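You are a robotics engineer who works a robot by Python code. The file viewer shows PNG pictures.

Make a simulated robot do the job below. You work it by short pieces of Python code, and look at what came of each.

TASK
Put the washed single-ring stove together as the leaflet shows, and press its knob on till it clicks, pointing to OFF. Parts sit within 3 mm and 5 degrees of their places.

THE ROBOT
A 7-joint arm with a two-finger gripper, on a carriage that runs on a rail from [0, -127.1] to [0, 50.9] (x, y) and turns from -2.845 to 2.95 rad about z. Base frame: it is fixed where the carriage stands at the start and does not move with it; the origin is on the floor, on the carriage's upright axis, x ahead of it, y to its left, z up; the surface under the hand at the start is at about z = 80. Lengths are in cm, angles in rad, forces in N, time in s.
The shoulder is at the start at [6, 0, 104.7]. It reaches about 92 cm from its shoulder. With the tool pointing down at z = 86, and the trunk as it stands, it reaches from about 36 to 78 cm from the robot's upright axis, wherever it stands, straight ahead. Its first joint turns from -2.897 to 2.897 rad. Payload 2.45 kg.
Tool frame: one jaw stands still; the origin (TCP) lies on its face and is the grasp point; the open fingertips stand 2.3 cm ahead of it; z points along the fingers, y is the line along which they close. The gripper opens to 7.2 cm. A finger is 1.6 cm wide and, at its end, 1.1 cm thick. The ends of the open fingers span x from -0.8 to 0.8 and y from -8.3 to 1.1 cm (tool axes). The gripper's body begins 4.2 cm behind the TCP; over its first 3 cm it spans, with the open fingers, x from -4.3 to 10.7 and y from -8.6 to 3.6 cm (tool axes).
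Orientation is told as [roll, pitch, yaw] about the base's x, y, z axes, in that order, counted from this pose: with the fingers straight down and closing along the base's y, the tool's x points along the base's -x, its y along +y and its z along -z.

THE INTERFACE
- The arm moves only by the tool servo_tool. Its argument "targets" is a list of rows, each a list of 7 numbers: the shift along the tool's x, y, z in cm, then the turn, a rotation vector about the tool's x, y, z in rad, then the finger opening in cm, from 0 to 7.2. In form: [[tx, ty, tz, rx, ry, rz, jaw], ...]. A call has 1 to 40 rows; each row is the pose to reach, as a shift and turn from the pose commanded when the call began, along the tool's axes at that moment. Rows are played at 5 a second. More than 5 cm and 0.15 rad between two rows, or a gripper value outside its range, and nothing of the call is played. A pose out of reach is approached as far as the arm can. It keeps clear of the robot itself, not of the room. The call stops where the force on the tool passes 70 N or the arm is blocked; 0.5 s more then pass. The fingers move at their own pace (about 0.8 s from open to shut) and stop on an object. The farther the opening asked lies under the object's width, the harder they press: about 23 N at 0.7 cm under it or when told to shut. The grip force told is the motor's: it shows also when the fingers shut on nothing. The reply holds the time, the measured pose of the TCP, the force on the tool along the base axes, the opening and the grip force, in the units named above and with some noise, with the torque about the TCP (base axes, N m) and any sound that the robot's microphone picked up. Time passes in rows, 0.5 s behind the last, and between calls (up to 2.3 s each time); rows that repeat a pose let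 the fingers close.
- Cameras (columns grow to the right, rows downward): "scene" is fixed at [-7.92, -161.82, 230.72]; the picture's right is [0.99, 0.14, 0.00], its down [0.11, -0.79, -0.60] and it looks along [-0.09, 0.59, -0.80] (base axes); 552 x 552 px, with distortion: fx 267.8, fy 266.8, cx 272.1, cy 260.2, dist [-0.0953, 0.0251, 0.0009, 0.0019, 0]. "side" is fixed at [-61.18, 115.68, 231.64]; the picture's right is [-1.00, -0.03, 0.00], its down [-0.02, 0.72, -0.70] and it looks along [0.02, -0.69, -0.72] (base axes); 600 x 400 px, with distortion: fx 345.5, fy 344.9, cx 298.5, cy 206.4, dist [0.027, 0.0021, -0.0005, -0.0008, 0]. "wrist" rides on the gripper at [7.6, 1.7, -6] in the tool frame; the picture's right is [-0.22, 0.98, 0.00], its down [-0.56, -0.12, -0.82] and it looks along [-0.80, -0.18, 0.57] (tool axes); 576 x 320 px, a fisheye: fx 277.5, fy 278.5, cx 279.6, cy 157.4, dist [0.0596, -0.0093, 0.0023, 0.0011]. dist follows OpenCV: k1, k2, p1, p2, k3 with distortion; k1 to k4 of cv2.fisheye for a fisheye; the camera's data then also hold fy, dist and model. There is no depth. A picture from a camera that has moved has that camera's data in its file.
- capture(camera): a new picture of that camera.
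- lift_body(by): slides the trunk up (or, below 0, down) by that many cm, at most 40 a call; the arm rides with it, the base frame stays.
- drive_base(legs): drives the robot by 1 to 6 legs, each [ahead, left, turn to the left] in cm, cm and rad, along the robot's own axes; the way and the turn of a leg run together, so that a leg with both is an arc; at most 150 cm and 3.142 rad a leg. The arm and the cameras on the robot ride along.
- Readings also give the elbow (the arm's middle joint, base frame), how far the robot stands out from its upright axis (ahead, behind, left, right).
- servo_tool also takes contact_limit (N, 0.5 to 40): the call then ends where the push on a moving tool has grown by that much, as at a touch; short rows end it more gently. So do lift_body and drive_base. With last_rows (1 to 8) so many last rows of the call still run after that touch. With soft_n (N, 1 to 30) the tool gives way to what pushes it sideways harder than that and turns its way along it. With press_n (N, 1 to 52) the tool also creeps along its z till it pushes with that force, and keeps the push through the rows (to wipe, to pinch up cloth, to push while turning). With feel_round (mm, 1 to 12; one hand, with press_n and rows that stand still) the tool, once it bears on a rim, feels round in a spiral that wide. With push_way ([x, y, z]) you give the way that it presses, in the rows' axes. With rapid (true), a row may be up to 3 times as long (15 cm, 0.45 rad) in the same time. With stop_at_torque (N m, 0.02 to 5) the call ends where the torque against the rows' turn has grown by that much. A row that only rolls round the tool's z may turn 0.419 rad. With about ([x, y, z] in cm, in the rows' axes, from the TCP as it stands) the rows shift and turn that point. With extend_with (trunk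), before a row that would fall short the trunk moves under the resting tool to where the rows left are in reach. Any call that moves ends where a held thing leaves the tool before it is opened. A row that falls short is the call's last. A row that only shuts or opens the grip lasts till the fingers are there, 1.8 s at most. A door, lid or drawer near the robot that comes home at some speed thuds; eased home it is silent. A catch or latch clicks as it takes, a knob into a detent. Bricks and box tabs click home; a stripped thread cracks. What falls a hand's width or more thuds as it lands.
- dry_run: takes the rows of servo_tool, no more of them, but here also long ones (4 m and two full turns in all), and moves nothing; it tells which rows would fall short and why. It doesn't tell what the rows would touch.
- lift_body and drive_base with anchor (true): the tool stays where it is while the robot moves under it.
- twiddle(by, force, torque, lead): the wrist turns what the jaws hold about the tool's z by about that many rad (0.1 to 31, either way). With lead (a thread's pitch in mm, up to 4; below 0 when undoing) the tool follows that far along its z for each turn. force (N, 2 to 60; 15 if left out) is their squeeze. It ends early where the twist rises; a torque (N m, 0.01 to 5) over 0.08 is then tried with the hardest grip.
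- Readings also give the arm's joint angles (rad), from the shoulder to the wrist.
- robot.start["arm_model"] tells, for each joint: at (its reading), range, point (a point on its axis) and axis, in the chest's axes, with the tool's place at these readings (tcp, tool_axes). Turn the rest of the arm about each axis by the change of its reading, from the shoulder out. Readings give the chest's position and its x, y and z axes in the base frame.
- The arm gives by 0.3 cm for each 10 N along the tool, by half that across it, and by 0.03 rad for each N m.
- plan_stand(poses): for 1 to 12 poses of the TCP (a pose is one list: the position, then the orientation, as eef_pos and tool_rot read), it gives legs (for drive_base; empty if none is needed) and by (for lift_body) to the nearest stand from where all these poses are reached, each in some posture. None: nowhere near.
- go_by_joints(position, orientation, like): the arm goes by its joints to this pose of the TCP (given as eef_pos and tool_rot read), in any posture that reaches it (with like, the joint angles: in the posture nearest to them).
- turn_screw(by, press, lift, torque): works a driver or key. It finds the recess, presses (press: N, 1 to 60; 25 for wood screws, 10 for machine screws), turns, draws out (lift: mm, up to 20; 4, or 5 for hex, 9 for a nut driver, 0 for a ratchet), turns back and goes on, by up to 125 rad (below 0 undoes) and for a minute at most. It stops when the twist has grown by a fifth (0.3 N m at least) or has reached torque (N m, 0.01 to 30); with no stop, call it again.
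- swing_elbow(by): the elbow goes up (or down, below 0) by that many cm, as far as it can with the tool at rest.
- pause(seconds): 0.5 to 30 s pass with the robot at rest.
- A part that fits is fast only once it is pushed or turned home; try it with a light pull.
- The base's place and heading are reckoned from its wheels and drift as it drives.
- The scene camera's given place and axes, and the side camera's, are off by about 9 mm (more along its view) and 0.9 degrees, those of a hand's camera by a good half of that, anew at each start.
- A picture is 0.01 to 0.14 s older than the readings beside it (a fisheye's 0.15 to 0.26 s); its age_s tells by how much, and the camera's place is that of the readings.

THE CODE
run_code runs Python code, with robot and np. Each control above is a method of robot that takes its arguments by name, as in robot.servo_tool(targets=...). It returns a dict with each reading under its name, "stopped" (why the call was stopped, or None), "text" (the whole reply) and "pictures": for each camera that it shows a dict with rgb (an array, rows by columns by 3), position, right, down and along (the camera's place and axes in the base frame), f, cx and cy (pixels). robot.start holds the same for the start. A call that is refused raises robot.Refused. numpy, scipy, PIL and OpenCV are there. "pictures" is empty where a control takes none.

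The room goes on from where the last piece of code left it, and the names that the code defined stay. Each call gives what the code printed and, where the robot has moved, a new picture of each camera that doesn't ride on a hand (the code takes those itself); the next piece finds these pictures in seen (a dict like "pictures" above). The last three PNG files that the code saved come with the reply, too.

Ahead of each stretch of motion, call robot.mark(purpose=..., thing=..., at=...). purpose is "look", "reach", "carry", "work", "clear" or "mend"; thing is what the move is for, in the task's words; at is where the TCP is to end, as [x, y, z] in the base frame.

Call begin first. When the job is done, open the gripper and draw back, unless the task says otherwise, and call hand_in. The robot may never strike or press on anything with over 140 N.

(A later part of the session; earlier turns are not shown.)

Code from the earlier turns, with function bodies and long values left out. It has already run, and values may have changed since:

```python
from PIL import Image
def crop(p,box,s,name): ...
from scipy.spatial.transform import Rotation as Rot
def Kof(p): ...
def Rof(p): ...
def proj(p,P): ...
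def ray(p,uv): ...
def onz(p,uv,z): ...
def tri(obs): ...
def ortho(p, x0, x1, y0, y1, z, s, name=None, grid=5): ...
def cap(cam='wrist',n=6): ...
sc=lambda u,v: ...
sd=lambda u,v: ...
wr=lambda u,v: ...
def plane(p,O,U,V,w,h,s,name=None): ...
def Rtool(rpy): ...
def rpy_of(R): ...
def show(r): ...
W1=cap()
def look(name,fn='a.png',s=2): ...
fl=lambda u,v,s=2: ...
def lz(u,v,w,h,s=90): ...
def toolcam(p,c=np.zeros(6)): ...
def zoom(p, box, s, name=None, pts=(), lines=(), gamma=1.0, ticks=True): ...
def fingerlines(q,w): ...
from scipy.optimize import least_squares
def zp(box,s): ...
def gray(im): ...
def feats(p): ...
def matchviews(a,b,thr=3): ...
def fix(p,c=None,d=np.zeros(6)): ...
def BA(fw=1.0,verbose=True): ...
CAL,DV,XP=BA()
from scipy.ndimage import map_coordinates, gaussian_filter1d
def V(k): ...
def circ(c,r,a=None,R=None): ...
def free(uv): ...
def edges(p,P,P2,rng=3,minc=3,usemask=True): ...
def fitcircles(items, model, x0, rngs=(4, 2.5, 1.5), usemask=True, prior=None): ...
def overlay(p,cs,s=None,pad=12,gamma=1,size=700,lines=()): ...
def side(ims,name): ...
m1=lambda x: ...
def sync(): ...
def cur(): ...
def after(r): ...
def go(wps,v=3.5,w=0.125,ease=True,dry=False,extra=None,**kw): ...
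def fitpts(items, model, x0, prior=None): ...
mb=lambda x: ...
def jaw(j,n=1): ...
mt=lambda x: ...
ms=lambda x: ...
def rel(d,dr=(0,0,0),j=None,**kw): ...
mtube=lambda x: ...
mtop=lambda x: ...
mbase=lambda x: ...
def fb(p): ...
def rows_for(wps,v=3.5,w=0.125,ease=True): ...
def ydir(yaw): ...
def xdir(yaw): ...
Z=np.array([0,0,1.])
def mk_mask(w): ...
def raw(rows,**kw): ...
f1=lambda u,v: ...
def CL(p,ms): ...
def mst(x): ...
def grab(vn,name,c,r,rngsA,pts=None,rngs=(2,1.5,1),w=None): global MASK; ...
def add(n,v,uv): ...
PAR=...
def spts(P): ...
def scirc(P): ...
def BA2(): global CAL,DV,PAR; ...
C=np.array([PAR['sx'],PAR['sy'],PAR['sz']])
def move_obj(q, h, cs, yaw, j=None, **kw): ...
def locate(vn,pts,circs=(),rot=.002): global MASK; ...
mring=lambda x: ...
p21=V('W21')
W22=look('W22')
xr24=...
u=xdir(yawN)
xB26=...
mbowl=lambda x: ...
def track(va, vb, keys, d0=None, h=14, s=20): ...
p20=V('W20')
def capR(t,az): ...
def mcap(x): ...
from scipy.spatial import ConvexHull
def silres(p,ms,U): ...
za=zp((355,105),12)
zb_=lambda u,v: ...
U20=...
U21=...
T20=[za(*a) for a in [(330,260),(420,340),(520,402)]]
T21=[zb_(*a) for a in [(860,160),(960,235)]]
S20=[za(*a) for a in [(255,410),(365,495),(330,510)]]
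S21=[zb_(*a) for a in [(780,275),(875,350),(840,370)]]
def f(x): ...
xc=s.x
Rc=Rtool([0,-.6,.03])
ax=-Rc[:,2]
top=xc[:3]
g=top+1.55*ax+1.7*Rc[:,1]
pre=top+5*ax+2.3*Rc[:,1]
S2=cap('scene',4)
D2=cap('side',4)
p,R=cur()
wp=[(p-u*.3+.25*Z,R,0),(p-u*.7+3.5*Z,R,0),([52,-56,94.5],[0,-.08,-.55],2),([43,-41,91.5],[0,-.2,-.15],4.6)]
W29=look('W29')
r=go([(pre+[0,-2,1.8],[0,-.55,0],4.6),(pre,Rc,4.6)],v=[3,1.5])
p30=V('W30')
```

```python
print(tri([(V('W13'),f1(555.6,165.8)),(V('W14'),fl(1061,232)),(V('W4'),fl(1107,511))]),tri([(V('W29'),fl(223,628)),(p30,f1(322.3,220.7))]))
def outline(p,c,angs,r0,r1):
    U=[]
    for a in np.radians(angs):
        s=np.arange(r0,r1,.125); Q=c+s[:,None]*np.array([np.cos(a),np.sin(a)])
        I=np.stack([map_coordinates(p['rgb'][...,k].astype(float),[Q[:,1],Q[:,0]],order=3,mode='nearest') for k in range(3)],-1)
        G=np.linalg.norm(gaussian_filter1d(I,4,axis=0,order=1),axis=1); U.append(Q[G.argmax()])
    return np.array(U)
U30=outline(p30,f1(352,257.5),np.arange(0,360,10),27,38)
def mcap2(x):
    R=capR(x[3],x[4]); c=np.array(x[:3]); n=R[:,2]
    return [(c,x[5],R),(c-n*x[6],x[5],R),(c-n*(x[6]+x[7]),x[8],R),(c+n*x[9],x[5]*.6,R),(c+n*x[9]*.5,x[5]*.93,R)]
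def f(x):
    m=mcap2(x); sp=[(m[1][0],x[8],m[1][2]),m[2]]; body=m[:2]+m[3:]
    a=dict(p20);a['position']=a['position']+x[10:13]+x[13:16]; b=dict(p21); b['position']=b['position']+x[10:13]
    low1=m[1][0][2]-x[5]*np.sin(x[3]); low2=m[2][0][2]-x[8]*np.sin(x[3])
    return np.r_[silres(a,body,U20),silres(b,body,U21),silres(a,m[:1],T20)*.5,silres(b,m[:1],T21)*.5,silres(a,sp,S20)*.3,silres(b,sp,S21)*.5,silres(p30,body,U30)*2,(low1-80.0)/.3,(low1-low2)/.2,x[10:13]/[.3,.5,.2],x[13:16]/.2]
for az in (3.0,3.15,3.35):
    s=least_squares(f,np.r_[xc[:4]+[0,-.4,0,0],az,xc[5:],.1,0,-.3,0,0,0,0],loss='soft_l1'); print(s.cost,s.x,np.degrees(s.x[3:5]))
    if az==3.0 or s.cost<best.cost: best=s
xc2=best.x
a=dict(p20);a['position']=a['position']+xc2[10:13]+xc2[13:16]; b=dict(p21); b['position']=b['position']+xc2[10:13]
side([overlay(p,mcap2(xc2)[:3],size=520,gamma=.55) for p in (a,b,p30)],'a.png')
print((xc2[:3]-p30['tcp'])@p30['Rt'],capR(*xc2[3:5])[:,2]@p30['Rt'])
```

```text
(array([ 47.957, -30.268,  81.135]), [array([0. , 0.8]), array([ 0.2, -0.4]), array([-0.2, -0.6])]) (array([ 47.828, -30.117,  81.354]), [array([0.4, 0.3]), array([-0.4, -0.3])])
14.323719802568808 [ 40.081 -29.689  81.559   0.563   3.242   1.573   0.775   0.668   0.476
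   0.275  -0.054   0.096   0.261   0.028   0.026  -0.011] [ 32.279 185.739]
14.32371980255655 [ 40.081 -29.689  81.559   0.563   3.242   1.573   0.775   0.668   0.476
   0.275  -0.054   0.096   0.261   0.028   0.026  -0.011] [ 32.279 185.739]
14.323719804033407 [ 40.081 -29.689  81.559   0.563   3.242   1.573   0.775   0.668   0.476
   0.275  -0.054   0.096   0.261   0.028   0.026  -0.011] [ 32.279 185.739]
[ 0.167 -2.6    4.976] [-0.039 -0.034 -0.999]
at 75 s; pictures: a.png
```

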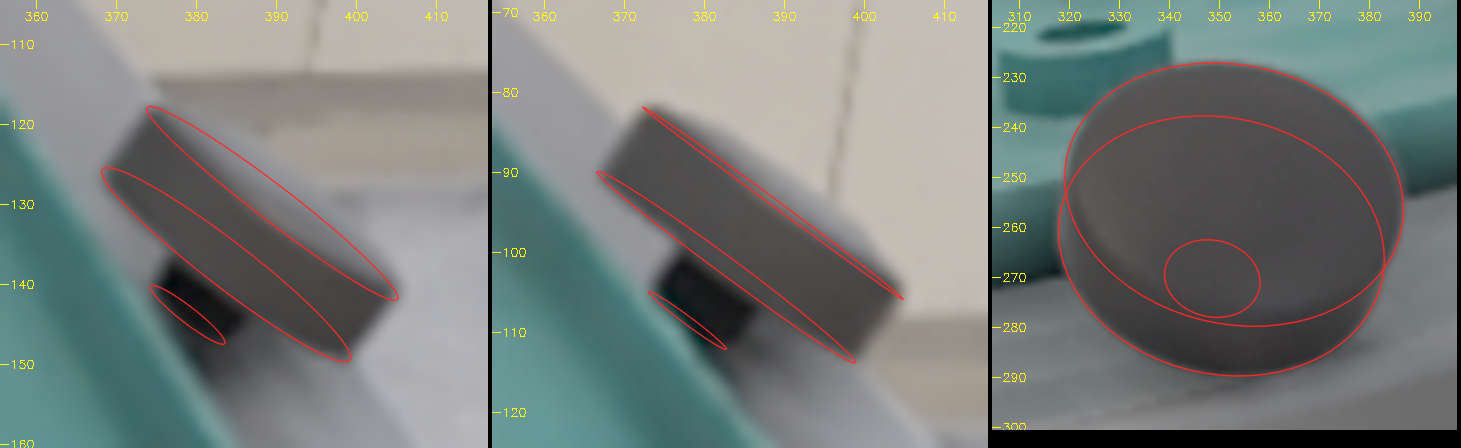

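```python
def mcap2(x):
    R=capR(x[3],x[4]); c=np.array(x[:3]); n=R[:,2]; b=abs(x[9])
    return [(c-n*b,x[5],R),(c-n*(x[6]-.03),x[5],R),(c-n*(x[6]+x[7]),x[8],R),(c,x[5]-b,R),(c-n*x[6],x[5]-.03,R)]
U21b=U21+[zb_(845,294)]; U20b=U20+[za(330,432)]
def f(x):
    m=mcap2(x); sp=[(m[1][0],x[8],m[1][2]),m[2]]; body=m[:2]+m[3:]
    a=dict(p20);a['position']=a['position']+x[10:13]+x[13:16]; b=dict(p21); b['position']=b['position']+x[10:13]
    low1=m[1][0][2]-x[5]*np.sin(x[3]); low2=m[2][0][2]-x[8]*np.sin(x[3])
    return np.r_[silres(a,body,U20b),silres(b,body,U21b),silres(a,m[:1],T20)*.5,silres(b,m[:1],T21)*.5,silres(a,sp,S20[:2])*.3,silres(b,sp,S21[:2])*.5,silres(p30,body,U30)*1,(low1-80.0)/.3,(low1-low2)/.2,(x[10:13]-[-.1,.1,.2])/.2,x[13:16]/.2,(x[9]-.08)/.04]
best=None
for az in (2.9,3.05,3.2):
    s=least_squares(f,np.r_[xc2[:4],az,1.57,.9,.7,.5,.08,0,0,0.2,0,0,0],loss='soft_l1'); print(s.cost,s.x,np.degrees(s.x[3:5]))
    if best is None or s.cost<best.cost: best=s
xc2=best.x
a=dict(p20);a['position']=a['position']+xc2[10:13]+xc2[13:16]; b=dict(p21); b['position']=b['position']+xc2[10:13]
side([overlay(p,mcap2(xc2)[:3],size=520,gamma=.55) for p in (a,b,p30)],'a.png')
print((xc2[:3]-p30['tcp'])@p30['Rt'],capR(*xc2[3:5])[:,2]@p30['Rt'])
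```

```text
7.3254726414883695 [ 39.94  -29.65   81.701   0.548   3.182   1.558   0.933   0.631   0.475
   0.107  -0.107   0.117   0.251   0.019   0.024  -0.009] [ 31.406 182.295]
7.320588501749583 [ 39.941 -29.648  81.699   0.547   3.177   1.558   0.929   0.63    0.475
   0.105  -0.107   0.118   0.25    0.019   0.024  -0.009] [ 31.369 182.016]
7.329298519062364 [ 39.939 -29.651  81.704   0.547   3.186   1.56    0.933   0.63    0.475
   0.111  -0.109   0.119   0.253   0.016   0.024  -0.006] [ 31.325 182.536]
[ 0.202 -2.555  4.782] [-0.054  0.    -0.999]
at 75 s; pictures: a.png
```

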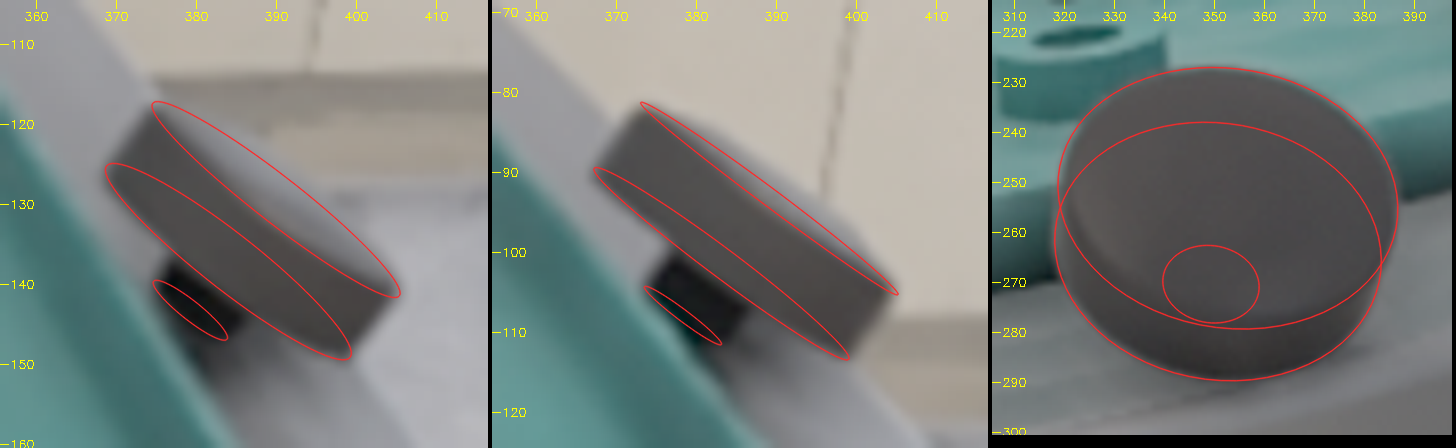

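```python
Rc=Rtool([0,-.56,.035]); ax=-Rc[:,2]; top=xc2[:3]+[.03,0,-.03]
r=go([(top+2.9*ax+2.1*Rc[:,1],Rc,4.2),(top+1.65*ax+2.0*Rc[:,1],Rc,4.2)],v=[1,.6],contact_limit=3)
W31=look('W31'); p31=V('W31')
def fitcap(p,x0,free_axis=False,skip=None):
    x=np.array(x0,float)
    for rng in (7,3,1.5):
        m=mcap2(x); Pp=np.vstack([proj(p,circ(a[0],a[1],np.linspace(0,2*np.pi,49)[:-1],a[2])) for a in m[:2]+m[3:]]); H=Pp[ConvexHull(Pp).vertices]; c=H.mean(0); U=[]
        for h in H[free(H)]:
            d=h-c; U.append(outline(p,c,[np.degrees(np.arctan2(d[1],d[0]))],np.linalg.norm(d)-rng,np.linalg.norm(d)+rng)[0])
        def f(y):
            m=mcap2(np.r_[y,x[5:]]); return np.r_[silres(p,m[:2]+m[3:],U),(y[3:5]-x0[3:5])/(.1 if free_axis else .001)]
        s=least_squares(f,x[:5],loss='cauchy',f_scale=.5); x[:5]=s.x
    print('cap',x[:3],np.degrees(x[3:5]),np.median(np.abs(s.fun)),len(U)); return x
MASK=mk_mask(4.2); xc31=fitcap(p31,xc2); h=(xc31[:3]-p31['tcp'])@p31['Rt']; print(h)
side([overlay(p31,mcap2(xc31)[:3],size=800,gamma=.55,pad=30)],'b.png')
```

```text
{'stopped': None, 'time_s': 76.4, 'eef_pos': [39.04, -27.65, 82.93], 'tool_rot': [-0.005, -0.557, 0.033], 'ft_force': [0.2, -0.1, -0.2], 'moment': [-0.04, 0.0, 0.0], 'width': 4.1, 'grasp_force': 0.0, 'joint angles': [-1.323, 0.876, -0.508, 2.264, 0.396, -0.297, 0.754]}
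  > joints allow a turn about the tool's z of: [3.142, -4.363]
  pose [ 39.004 -27.646  82.982] [-0.005 -0.555  0.032]
cap [ 40.065 -29.709  81.471] [ 31.371 182.017] 0.24627854224461032 52
[-0.048 -2.088  1.817]
at 76 s; pictures: scene, side, a.png, b.png
```

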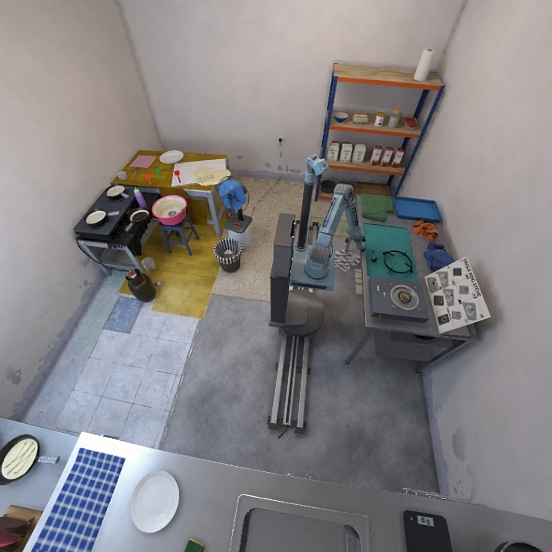

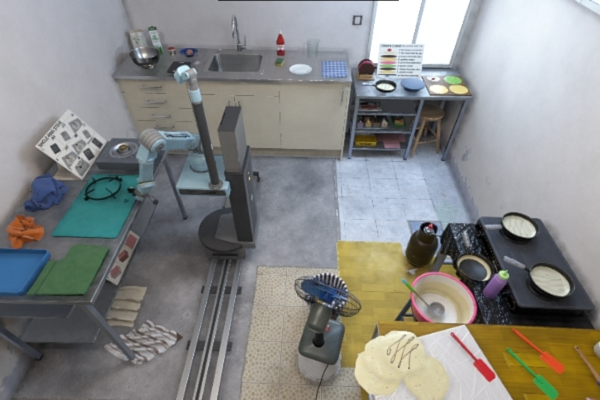

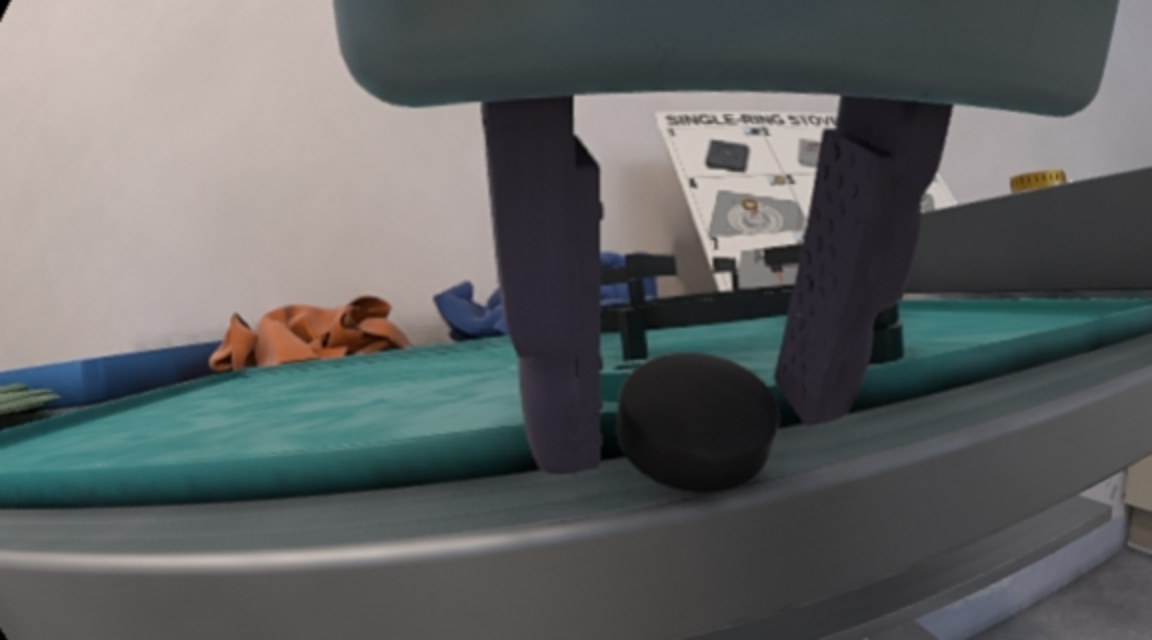

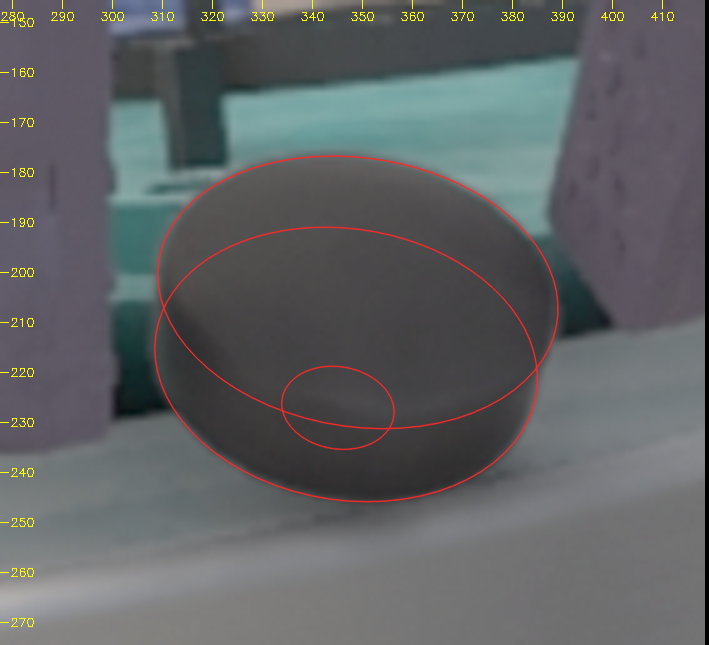

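```python
raw([[0,-.25,.12,0,0,0,4.1],[0,-.42,.2,0,0,0,3.7],[0,-.47,.22,0,0,0,3.35],[0,-.47,.22,0,0,0,2.9],[0,-.47,.22,0,0,0,2.3]])
W32=look('W32'); p32=V('W32'); MASK=mk_mask(3.1); xc32=fitcap(p32,xc31,True); h=(xc32[:3]-p32['tcp'])@p32['Rt']; print(h,capR(*xc32[3:5])[:,2]@p32['Rt'])
side([overlay(p32,mcap2(xc32)[:3],size=800,gamma=.55,pad=30)],'b.png')
```

```text
{'stopped': None, 'time_s': 78.1, 'eef_pos': [39.22, -28.18, 82.82], 'tool_rot': [-0.004, -0.557, 0.033], 'ft_force': [-0.4, -0.4, -0.5], 'moment': [-0.02, 0.04, -0.01], 'width': 3.02, 'grasp_force': 21.7, 'joint angles': [-1.306, 0.874, -0.501, 2.274, 0.393, -0.316, 0.757]}
  > mean force: [-0.49, -0.32, -0.09]
  > joints allow a turn about the tool's z of: [3.142, -4.538]
  pose [ 39.104 -28.35   82.721] [-0.003 -0.557  0.031]
cap [ 39.838 -29.77   81.505] [ 31.777 188.104] 0.1126294804809902 27
[ 0.058 -1.438  1.401] [-0.005 -0.061 -0.998]
at 78 s; pictures: scene, side, a.png, b.png
```

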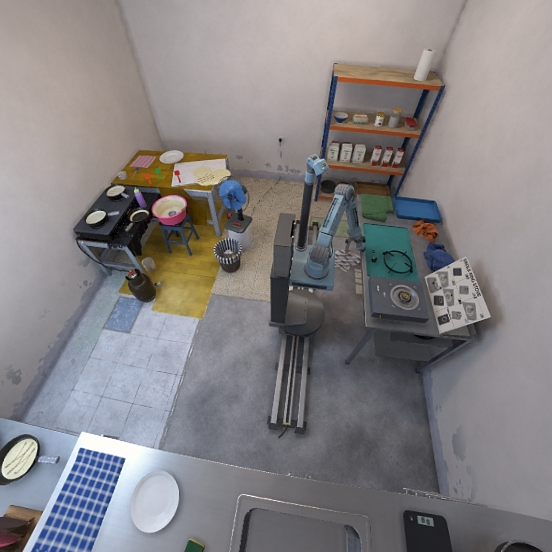

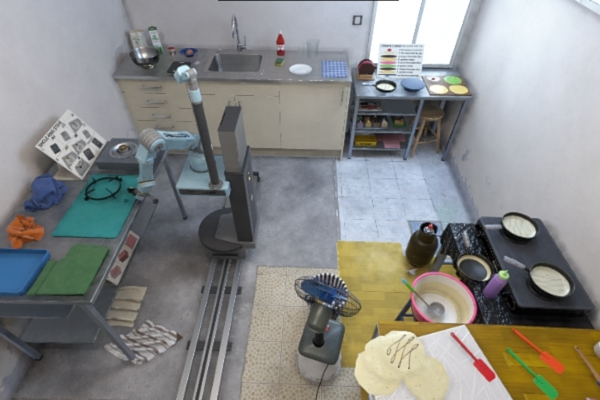

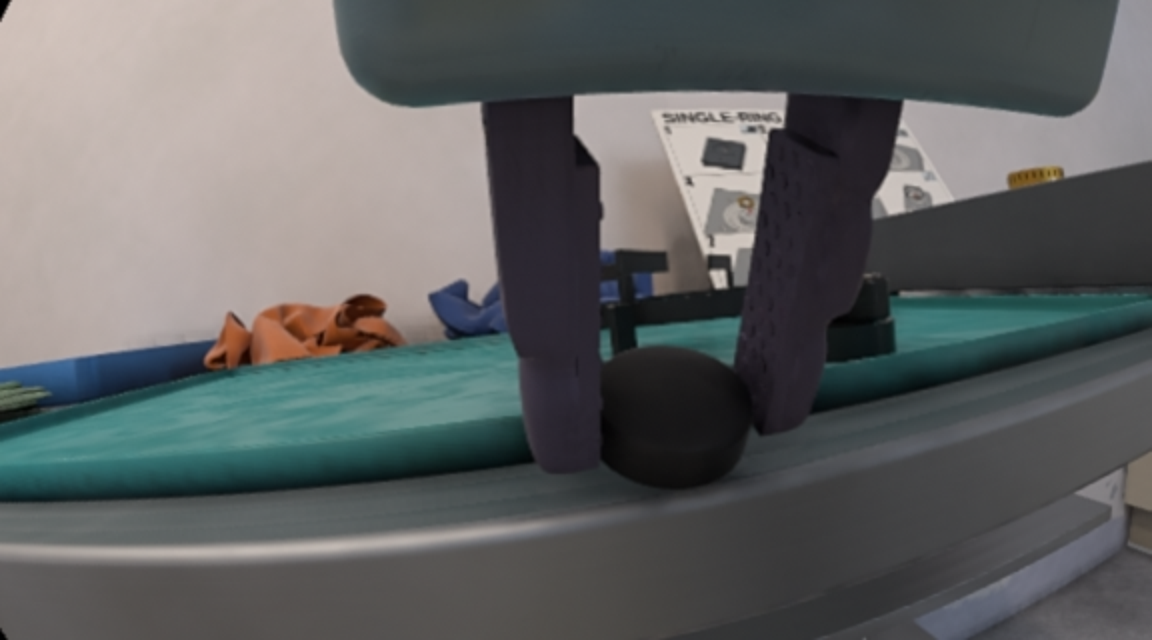

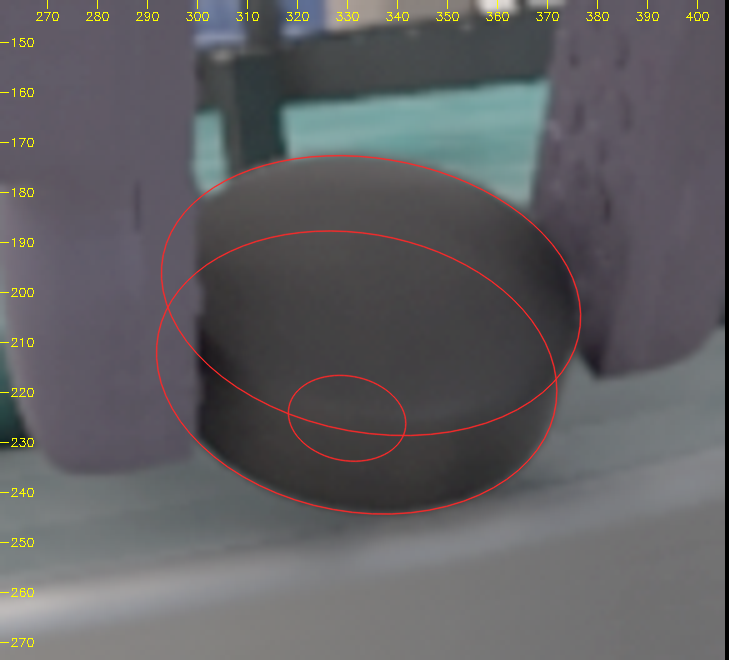

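```python
hC=np.array([0,-1.51,1.48]); CB=xB26[:3].copy(); yaw=0.0
tgt=CB-Rtool([0,0,yaw])@hC; tgt[2]=95.1
p,R=cur()
robot.mark(purpose='carry',thing='burner cap',at=[tgt[0],tgt[1],92.4])
wp=[(p+[-.3,0,3],R,None),(p+[5,-9,11],[0,-.35,0.02],None),(tgt+[-4,6,1.5],[0,-.03,yaw],None),(tgt,[0,0,yaw],None)]
go(wp,v=[2,3.6,4,3],dry=True)
r=go(wp,v=[2,3.6,4,3])
after(robot.pause(seconds=.5))
W33=look('W33'); p33=V('W33')
zoom(p33,(250,150,450,320),6,'b.png',gamma=.6);
```

```text
18 every row is in reach
{'stopped': None, 'time_s': 81.9, 'eef_pos': [62.89, -69.43, 95.26], 'tool_rot': [-0.002, -0.009, 0.007], 'ft_force': [0.2, -0.4, -1.1], 'moment': [0.01, 0.01, -0.03], 'width': 3.02, 'grasp_force': 21.7, 'joint angles': [0.145, 0.761, -0.079, 1.52, -0.197, 1.002, -0.529]}
  > joints allow a turn about the tool's z of: [5.236, -2.967]
  pose [ 62.697 -69.499  95.128] [-0.004 -0.008  0.006]
{'stopped': None, 'time_s': 82.4, 'eef_pos': [62.88, -69.45, 95.26], 'tool_rot': [-0.004, -0.009, 0.007], 'ft_force': [0.1, -0.5, -0.5], 'moment': [0.02, 0.0, 0.0], 'width': 3.02, 'grasp_force': 21.5, 'joint angles': [0.145, 0.759, -0.079, 1.52, -0.197, 1.0, -0.527]}
  > mean force: [0.27, 0.06, -0.12]
  pose [ 62.688 -69.523  95.13 ] [-0.004 -0.008  0.005]
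at 82 s; pictures: scene, side, a.png, b.png
```

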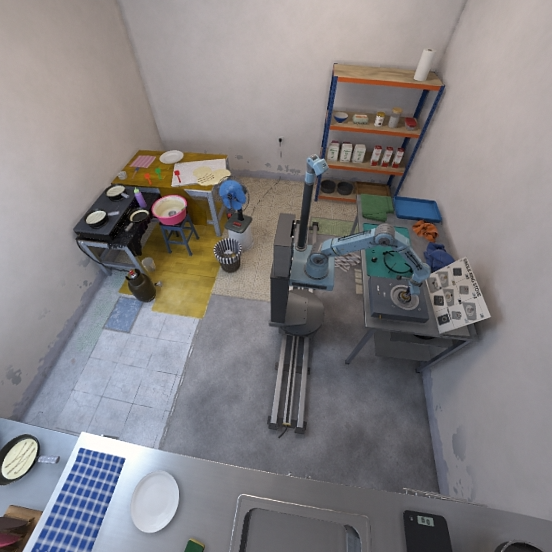

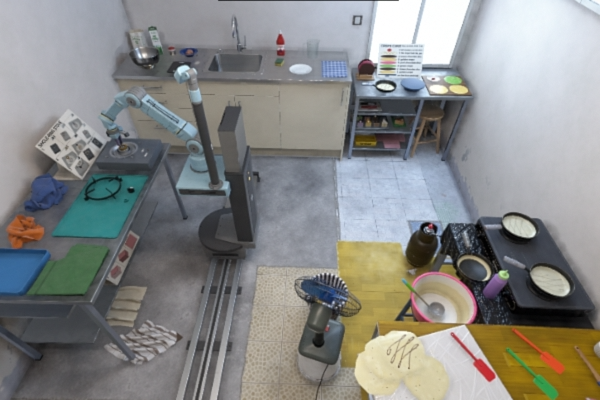

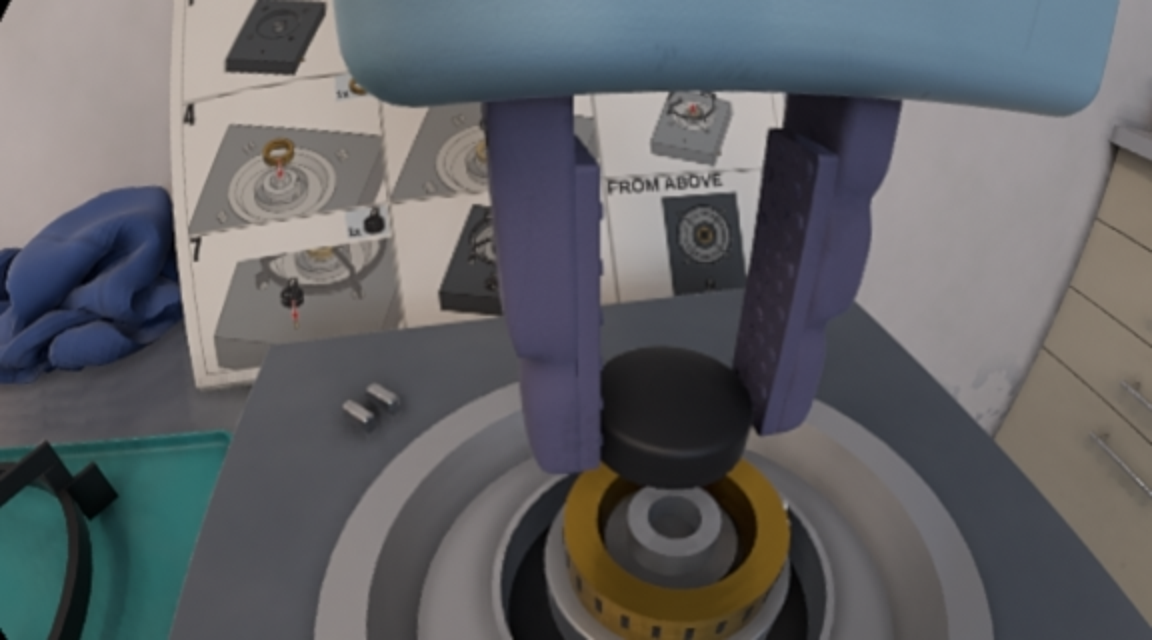

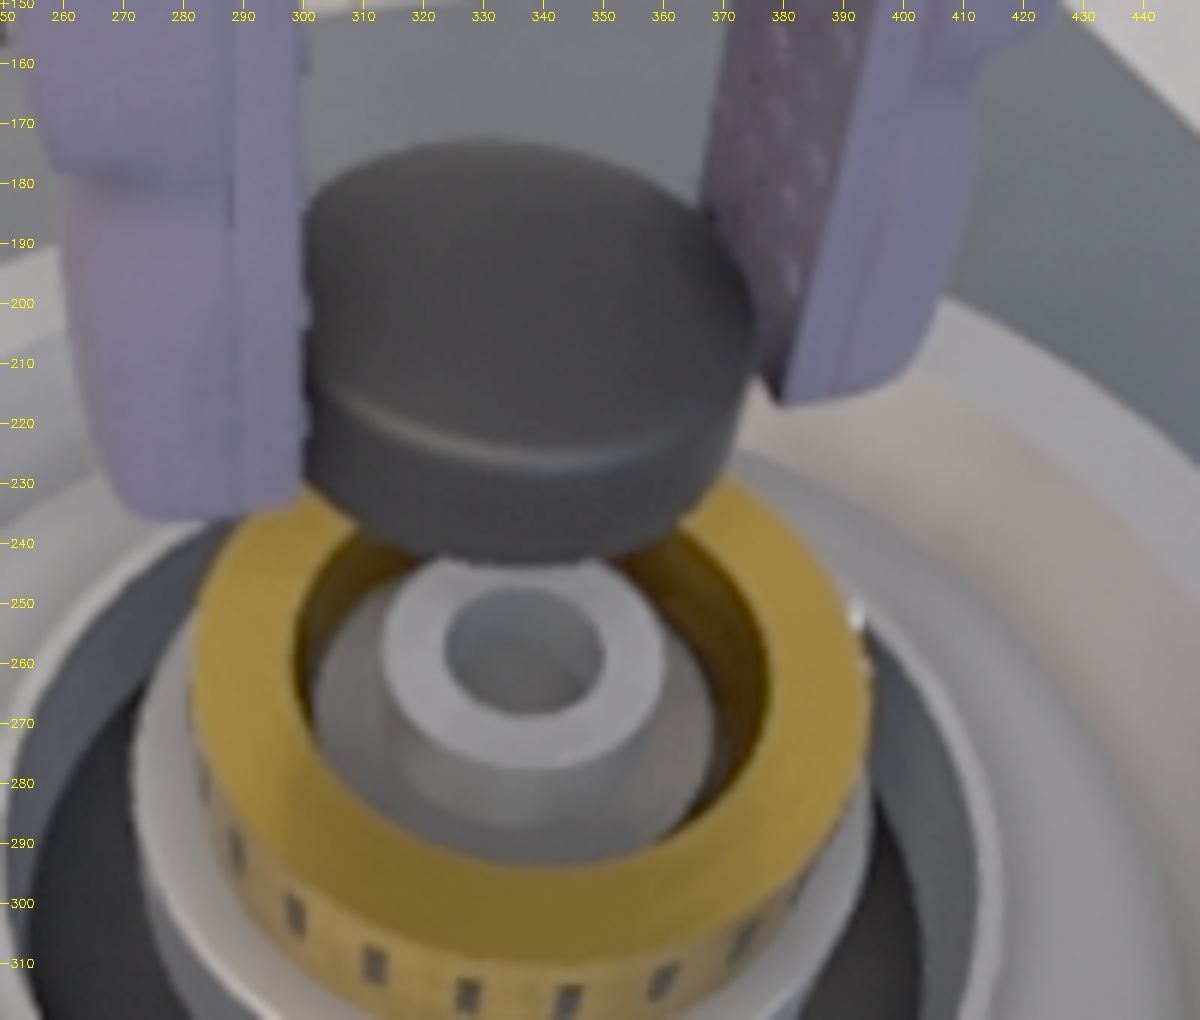

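```python
p33=locate('W33',dict(slotBL=fl(371,403),cBL=fl(272,344),ign=fl(786,502)),[('flS',20,100),('flS',260,310),('colS',50,130),('colS',220,280)])
mtb=lambda x:[(x[:3],1.066),(x[:3],.606),(x[:3]-1.482*Z,3.005)]
xT=fitpts([(p33,0,[f1(313.3,257),f1(360,260),f1(337,277.7)]),(p33,1,[f1(323.5,257.5),f1(350.3,259),f1(337,247.3),f1(337.5,269)])],mtb,CB+1.48*Z)
xT=fitcircles([(p33,0,(50,290)),(p33,1,(0,360)),(p33,2,(50,120)),(p33,2,(215,245))],mtb,xT,rngs=(2,1.5,1)); print('tube',xT-C)
xr33=fitcircles([(p33,0,(40,290)),(p33,1,(40,290))],mring,np.r_[xT,xr24[3:]],rngs=(3,2,1),prior=lambda x:(x[3:]-xr24[3:])*1000); print('ring-tube',xr33[:3]-xT)
U=np.vstack([outline(p33,f1(334,208),np.arange(50,145,6),30,42),outline(p33,f1(334,208),np.arange(188,325,6),32,44),[f1(375.3,203),f1(373,194)]])
Tn=[f1(340,225.8),f1(325,223.8),f1(312,218.3),f1(355,224.2)]
t=toolcam(W33,CAL)
def mch(y):
    R=Rot.from_rotvec([y[3],y[4],0]).as_matrix(); n=R[:,2]; c=y[:3]; r,th,b=y[5:8]
    return [(c+n*b,r,R),(c+n*(th-.03),r,R),(c,r-b,R),(c+n*th,r-.03,R),(c+n*b*.3,r-b*.3,R),(c+n*(th+.65),.5,R)]
def f(y):
    m=mch(y); return np.r_[silres(t,m[:5],U)/.3,silres(t,m[4:5],Tn)/.6,(y[1]+1.5)/.025,y[3]/.015,y[4]/.05,(y[5]-1.56)/.02,(y[6]-.92)/.05,(y[7]-.12)/.05]
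s=least_squares(f,[0,-1.5,1.48,0,0,1.56,.92,.12],loss='soft_l1'); yc=s.x; print(yc,np.sqrt(np.diag(np.linalg.inv(s.jac.T@s.jac))),s.fun.round(1))
hS=mch(yc)[5][0]; print('spigot tip',hS,p33['tcp']+p33['Rt']@hS-xT)
side([overlay(t,mch(yc),size=700,gamma=.55),overlay(p33,mtb(xT)+mring(xr33)[:2],size=700)],'b.png')
```

```text
locate [ 0.105  0.133 -0.093] [0.487 0.511 0.409] pts [-0.3  0.4  0.1 -1.4 -0.6  0.4] edge 0.12422371430871493
pts [ 62.599 -71.201  89.948] rms 0.11
fit [ 62.56  -71.185  90.005] n 176 med 0.12
tube [ 0.067 -0.007  2.755]
fit [ 62.516 -71.239  89.976   2.555   1.815   1.36 ] n 117 med 0.12
ring-tube [-0.044 -0.054 -0.029]
[-0.078 -1.491  1.532 -0.031  0.013  1.566  0.985  0.185] [0.056 0.024 0.056 0.008 0.009 0.014 0.019 0.045] [ 0.1  0.6 -0.3  0.9 -0.3 -0.4  0.6 -0.7  0.1 -0.2  0.6  0.1 -0.2 -0.1
  0.  -0.2 -0.2  0.9  0.8 -0.1 -0.1 -0.  -0.7  0.5  1.1 13.7 -1.1 -0.4
 -1.  -1.1 -0.4  0.2 -0.9  4.2 17.5  1.   1.  -0.8 -0.8 -1.5 -0.2 -0.2
 -0.4 -1.1  0.7  0.4 -2.   0.3  0.3  1.3  1.3]
spigot tip [-0.058 -1.441  3.166] [0.324 0.343 1.873]
at 82 s; pictures: b.png
```

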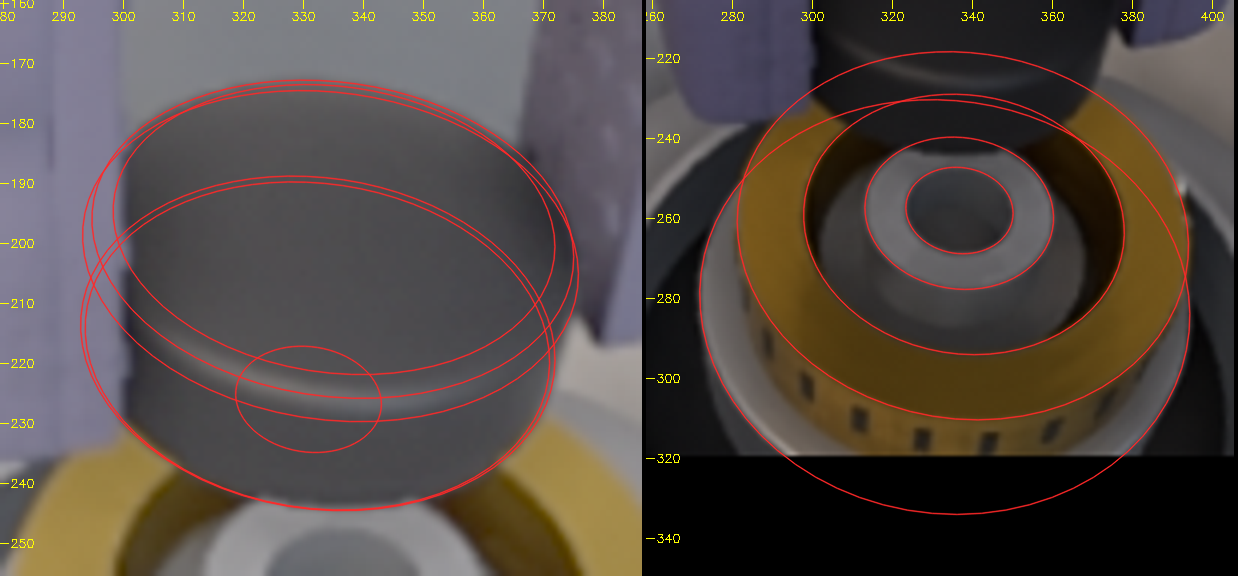

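```python
hS=np.array([-.05,-1.45,3.15]); T=(xT+xB26[:3]+1.482*Z)/2; T=.7*xT+.3*(xB26[:3]+1.482*Z)
r=move_obj(p33,hS,[T+1.0*Z,T+.4*Z],0.0,v=.5)
W34=look('W34'); DV['W34']=DV['W33']; p34=V('W34'); MASK=mk_mask(3.05)
m34=lambda x:[(x[:3]+xr33[:3]-T,2.555),(x[:3]+xr33[:3]-T,1.815),(x[:3]+xT-T-1.482*Z,3.005),(x[:3]+scirc(PAR)['flS'][0]-T,PAR['flr']),(x[:3]+scirc(PAR)['colS'][0]-T,PAR['col'])]
T34=fitcircles([(p34,0,(90,240)),(p34,1,(90,240)),(p34,3,(20,100)),(p34,3,(260,310))],m34,T,rngs=(5,3,1.5,1))
T34=fitcircles([(p34,0,(90,240)),(p34,1,(90,240)),(p34,2,(90,220)),(p34,3,(20,100)),(p34,3,(260,310)),(p34,4,(70,260))],m34,T34,rngs=(1.5,1))
print(p34['tcp']+p34['Rt']@hS-T34)
side([overlay(p34,m34(T34),size=1200)],'b.png')
```

```text
{'stopped': None, 'time_s': 83.8, 'eef_pos': [62.34, -69.72, 93.84], 'tool_rot': [0.005, 0.003, -0.002], 'ft_force': [0.6, -0.3, -0.2], 'moment': [0.02, -0.03, 0.04], 'width': 3.02, 'grasp_force': 22.1, 'joint angles': [0.155, 0.78, -0.075, 1.532, -0.183, 0.977, -0.525]}
  > joints allow a turn about the tool's z of: [5.236, -2.967]
  pose [ 62.449 -69.764  93.648] [ 0.005  0.003 -0.002]
fit [ 62.672 -71.14   89.853] n 103 med 0.13
fit [ 62.675 -71.144  89.853] n 161 med 0.14
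[-0.085  0.079  0.544]
at 84 s; pictures: scene, side, a.png, b.png
```

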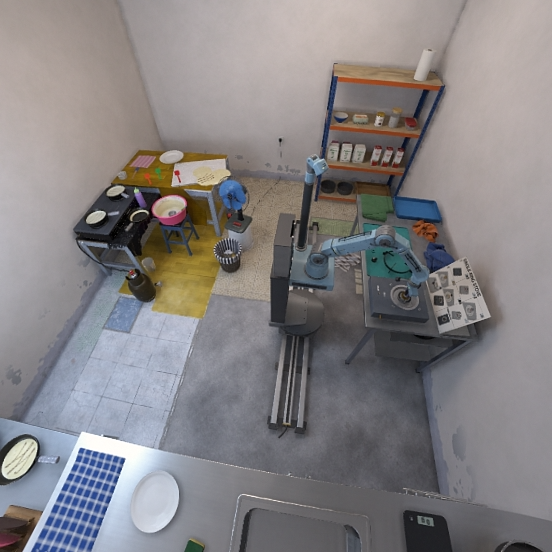

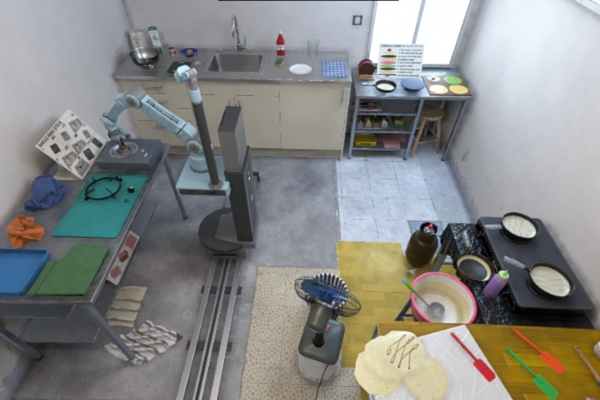

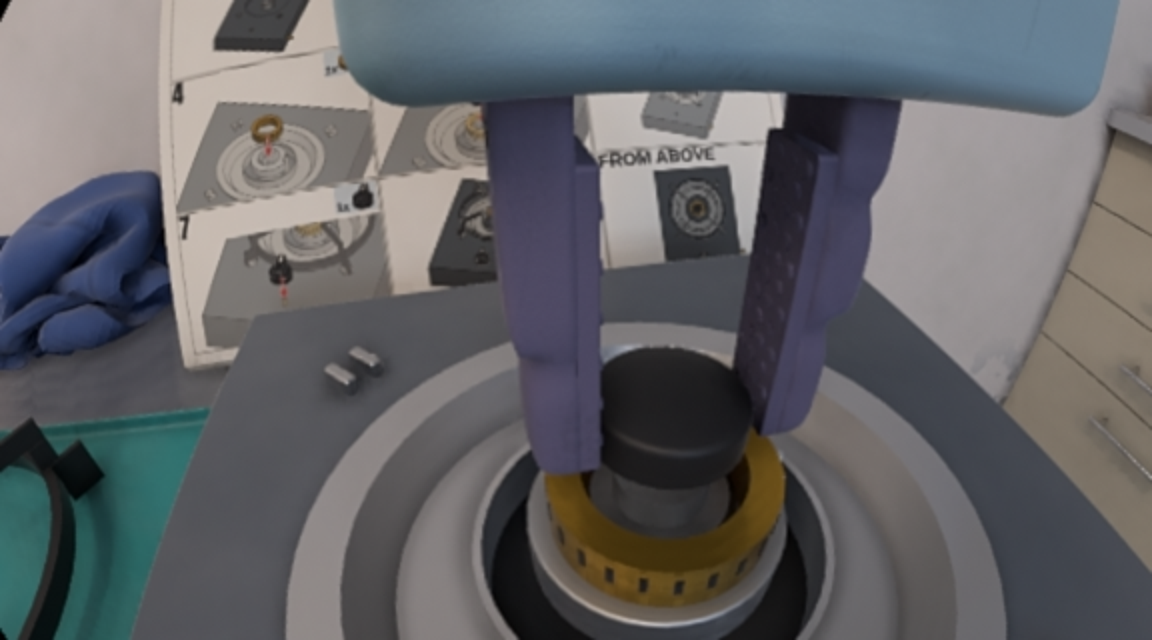

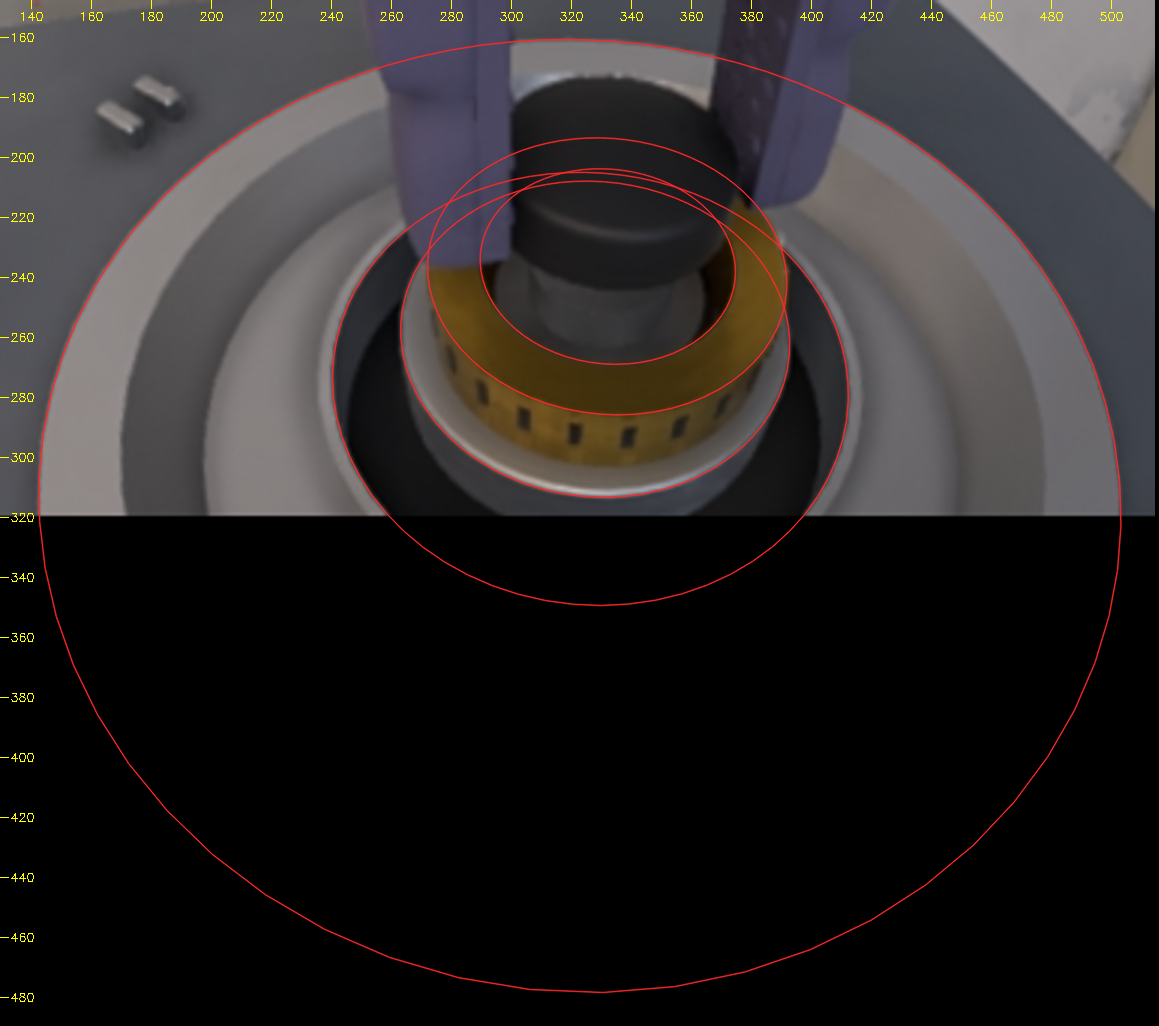

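```python
raw([[-.07,-.08,z,0,0,0,2.3] for z in np.arange(.2,1.7,.18)],contact_limit=3.5)
after(robot.pause(seconds=.5))
W35=look('W35'); DV['W35']=DV['W33']; p35=V('W35')
T35=fitcircles([(p35,0,(90,240)),(p35,3,(20,100)),(p35,3,(260,310))],m34,T34,rngs=(5,3,1.5,1))
T35=fitcircles([(p35,0,(100,230)),(p35,2,(90,220)),(p35,3,(20,100)),(p35,3,(260,310)),(p35,4,(70,260))],m34,T35,rngs=(1.5,1))
print(p35['tcp']+p35['Rt']@hS-T35)
side([overlay(p35,m34(T35)[:3],size=700),overlay(toolcam(W35,CAL),mch(yc)[:2],size=600,gamma=.55)],'b.png')
```

```text
{'stopped': "stopped in row 7: the force on the tool changed by as much as was asked; the commanded pose now lies on the row's line, as far along as the tool got", 'time_s': 85.7, 'eef_pos': [62.49, -69.7, 92.8], 'tool_rot': [0.005, 0.003, -0.002], 'ft_force': [-0.4, 0.0, -0.1], 'moment': [0.01, 0.03, 0.03], 'width': 3.02, 'grasp_force': 21.9, 'joint angles': [0.159, 0.794, -0.073, 1.536, -0.176, 0.955, -0.52]}
  > joints allow a turn about the tool's z of: [5.236, -2.967]
  > stopped in row 7: the force on the tool changed by as much as was asked; the commanded pose now lies on the row's line, as far along as the tool got
  pose [ 62.368 -69.727  92.701] [ 0.004  0.003 -0.002]
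{'stopped': None, 'time_s': 86.2, 'eef_pos': [62.49, -69.7, 92.8], 'tool_rot': [0.005, 0.003, -0.002], 'ft_force': [-0.5, 0.3, -0.4], 'moment': [-0.01, 0.0, 0.03], 'width': 3.02, 'grasp_force': 22.0, 'joint angles': [0.157, 0.794, -0.073, 1.536, -0.176, 0.955, -0.518]}
  > mean force: [-0.06, 0.41, 0.11]
  pose [ 62.378 -69.728  92.702] [ 0.003  0.003 -0.002]
fit [ 62.586 -71.034  90.005] n 59 med 0.14
fit [ 62.584 -71.035  90.014] n 115 med 0.13
[-0.064  0.002 -0.561]
at 86 s; pictures: scene, side, a.png, b.png
```

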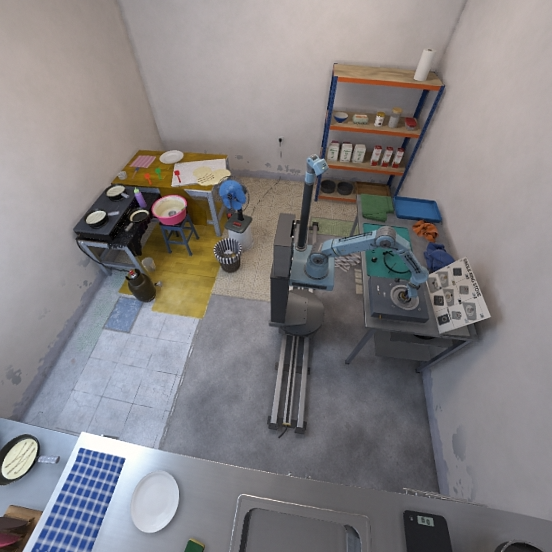

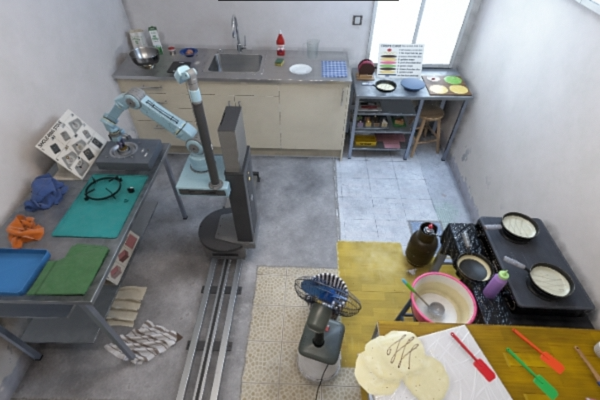

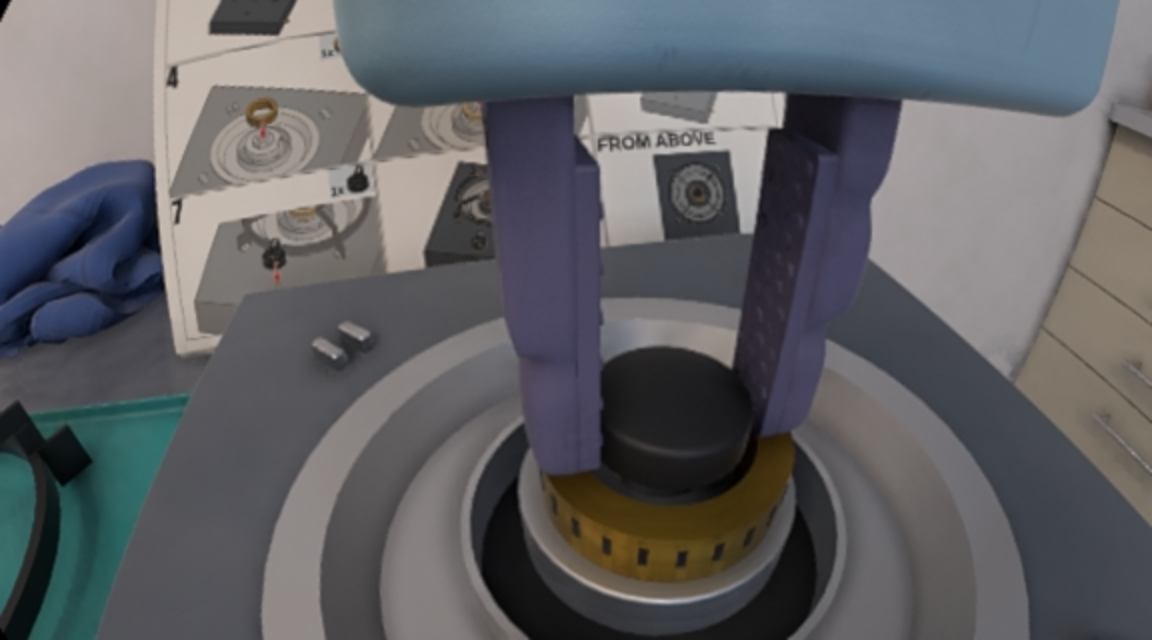

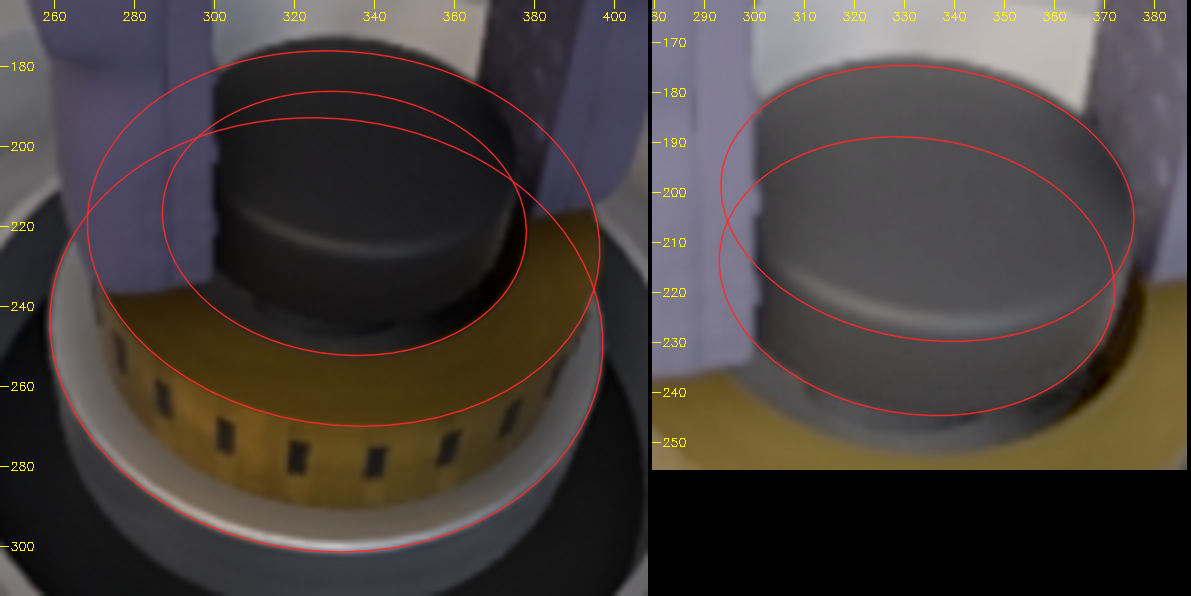

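```python
zoom(W29,(110,115,330,265),7,'a.png',gamma=.5)
zoom(W22,(5,20,235,145),7,'b.png',gamma=.5)
zoom(W1,(70,205,190,320),9,'c.png',gamma=.5);
```

```text
at 86 s; pictures: a.png, b.png, c.png
```

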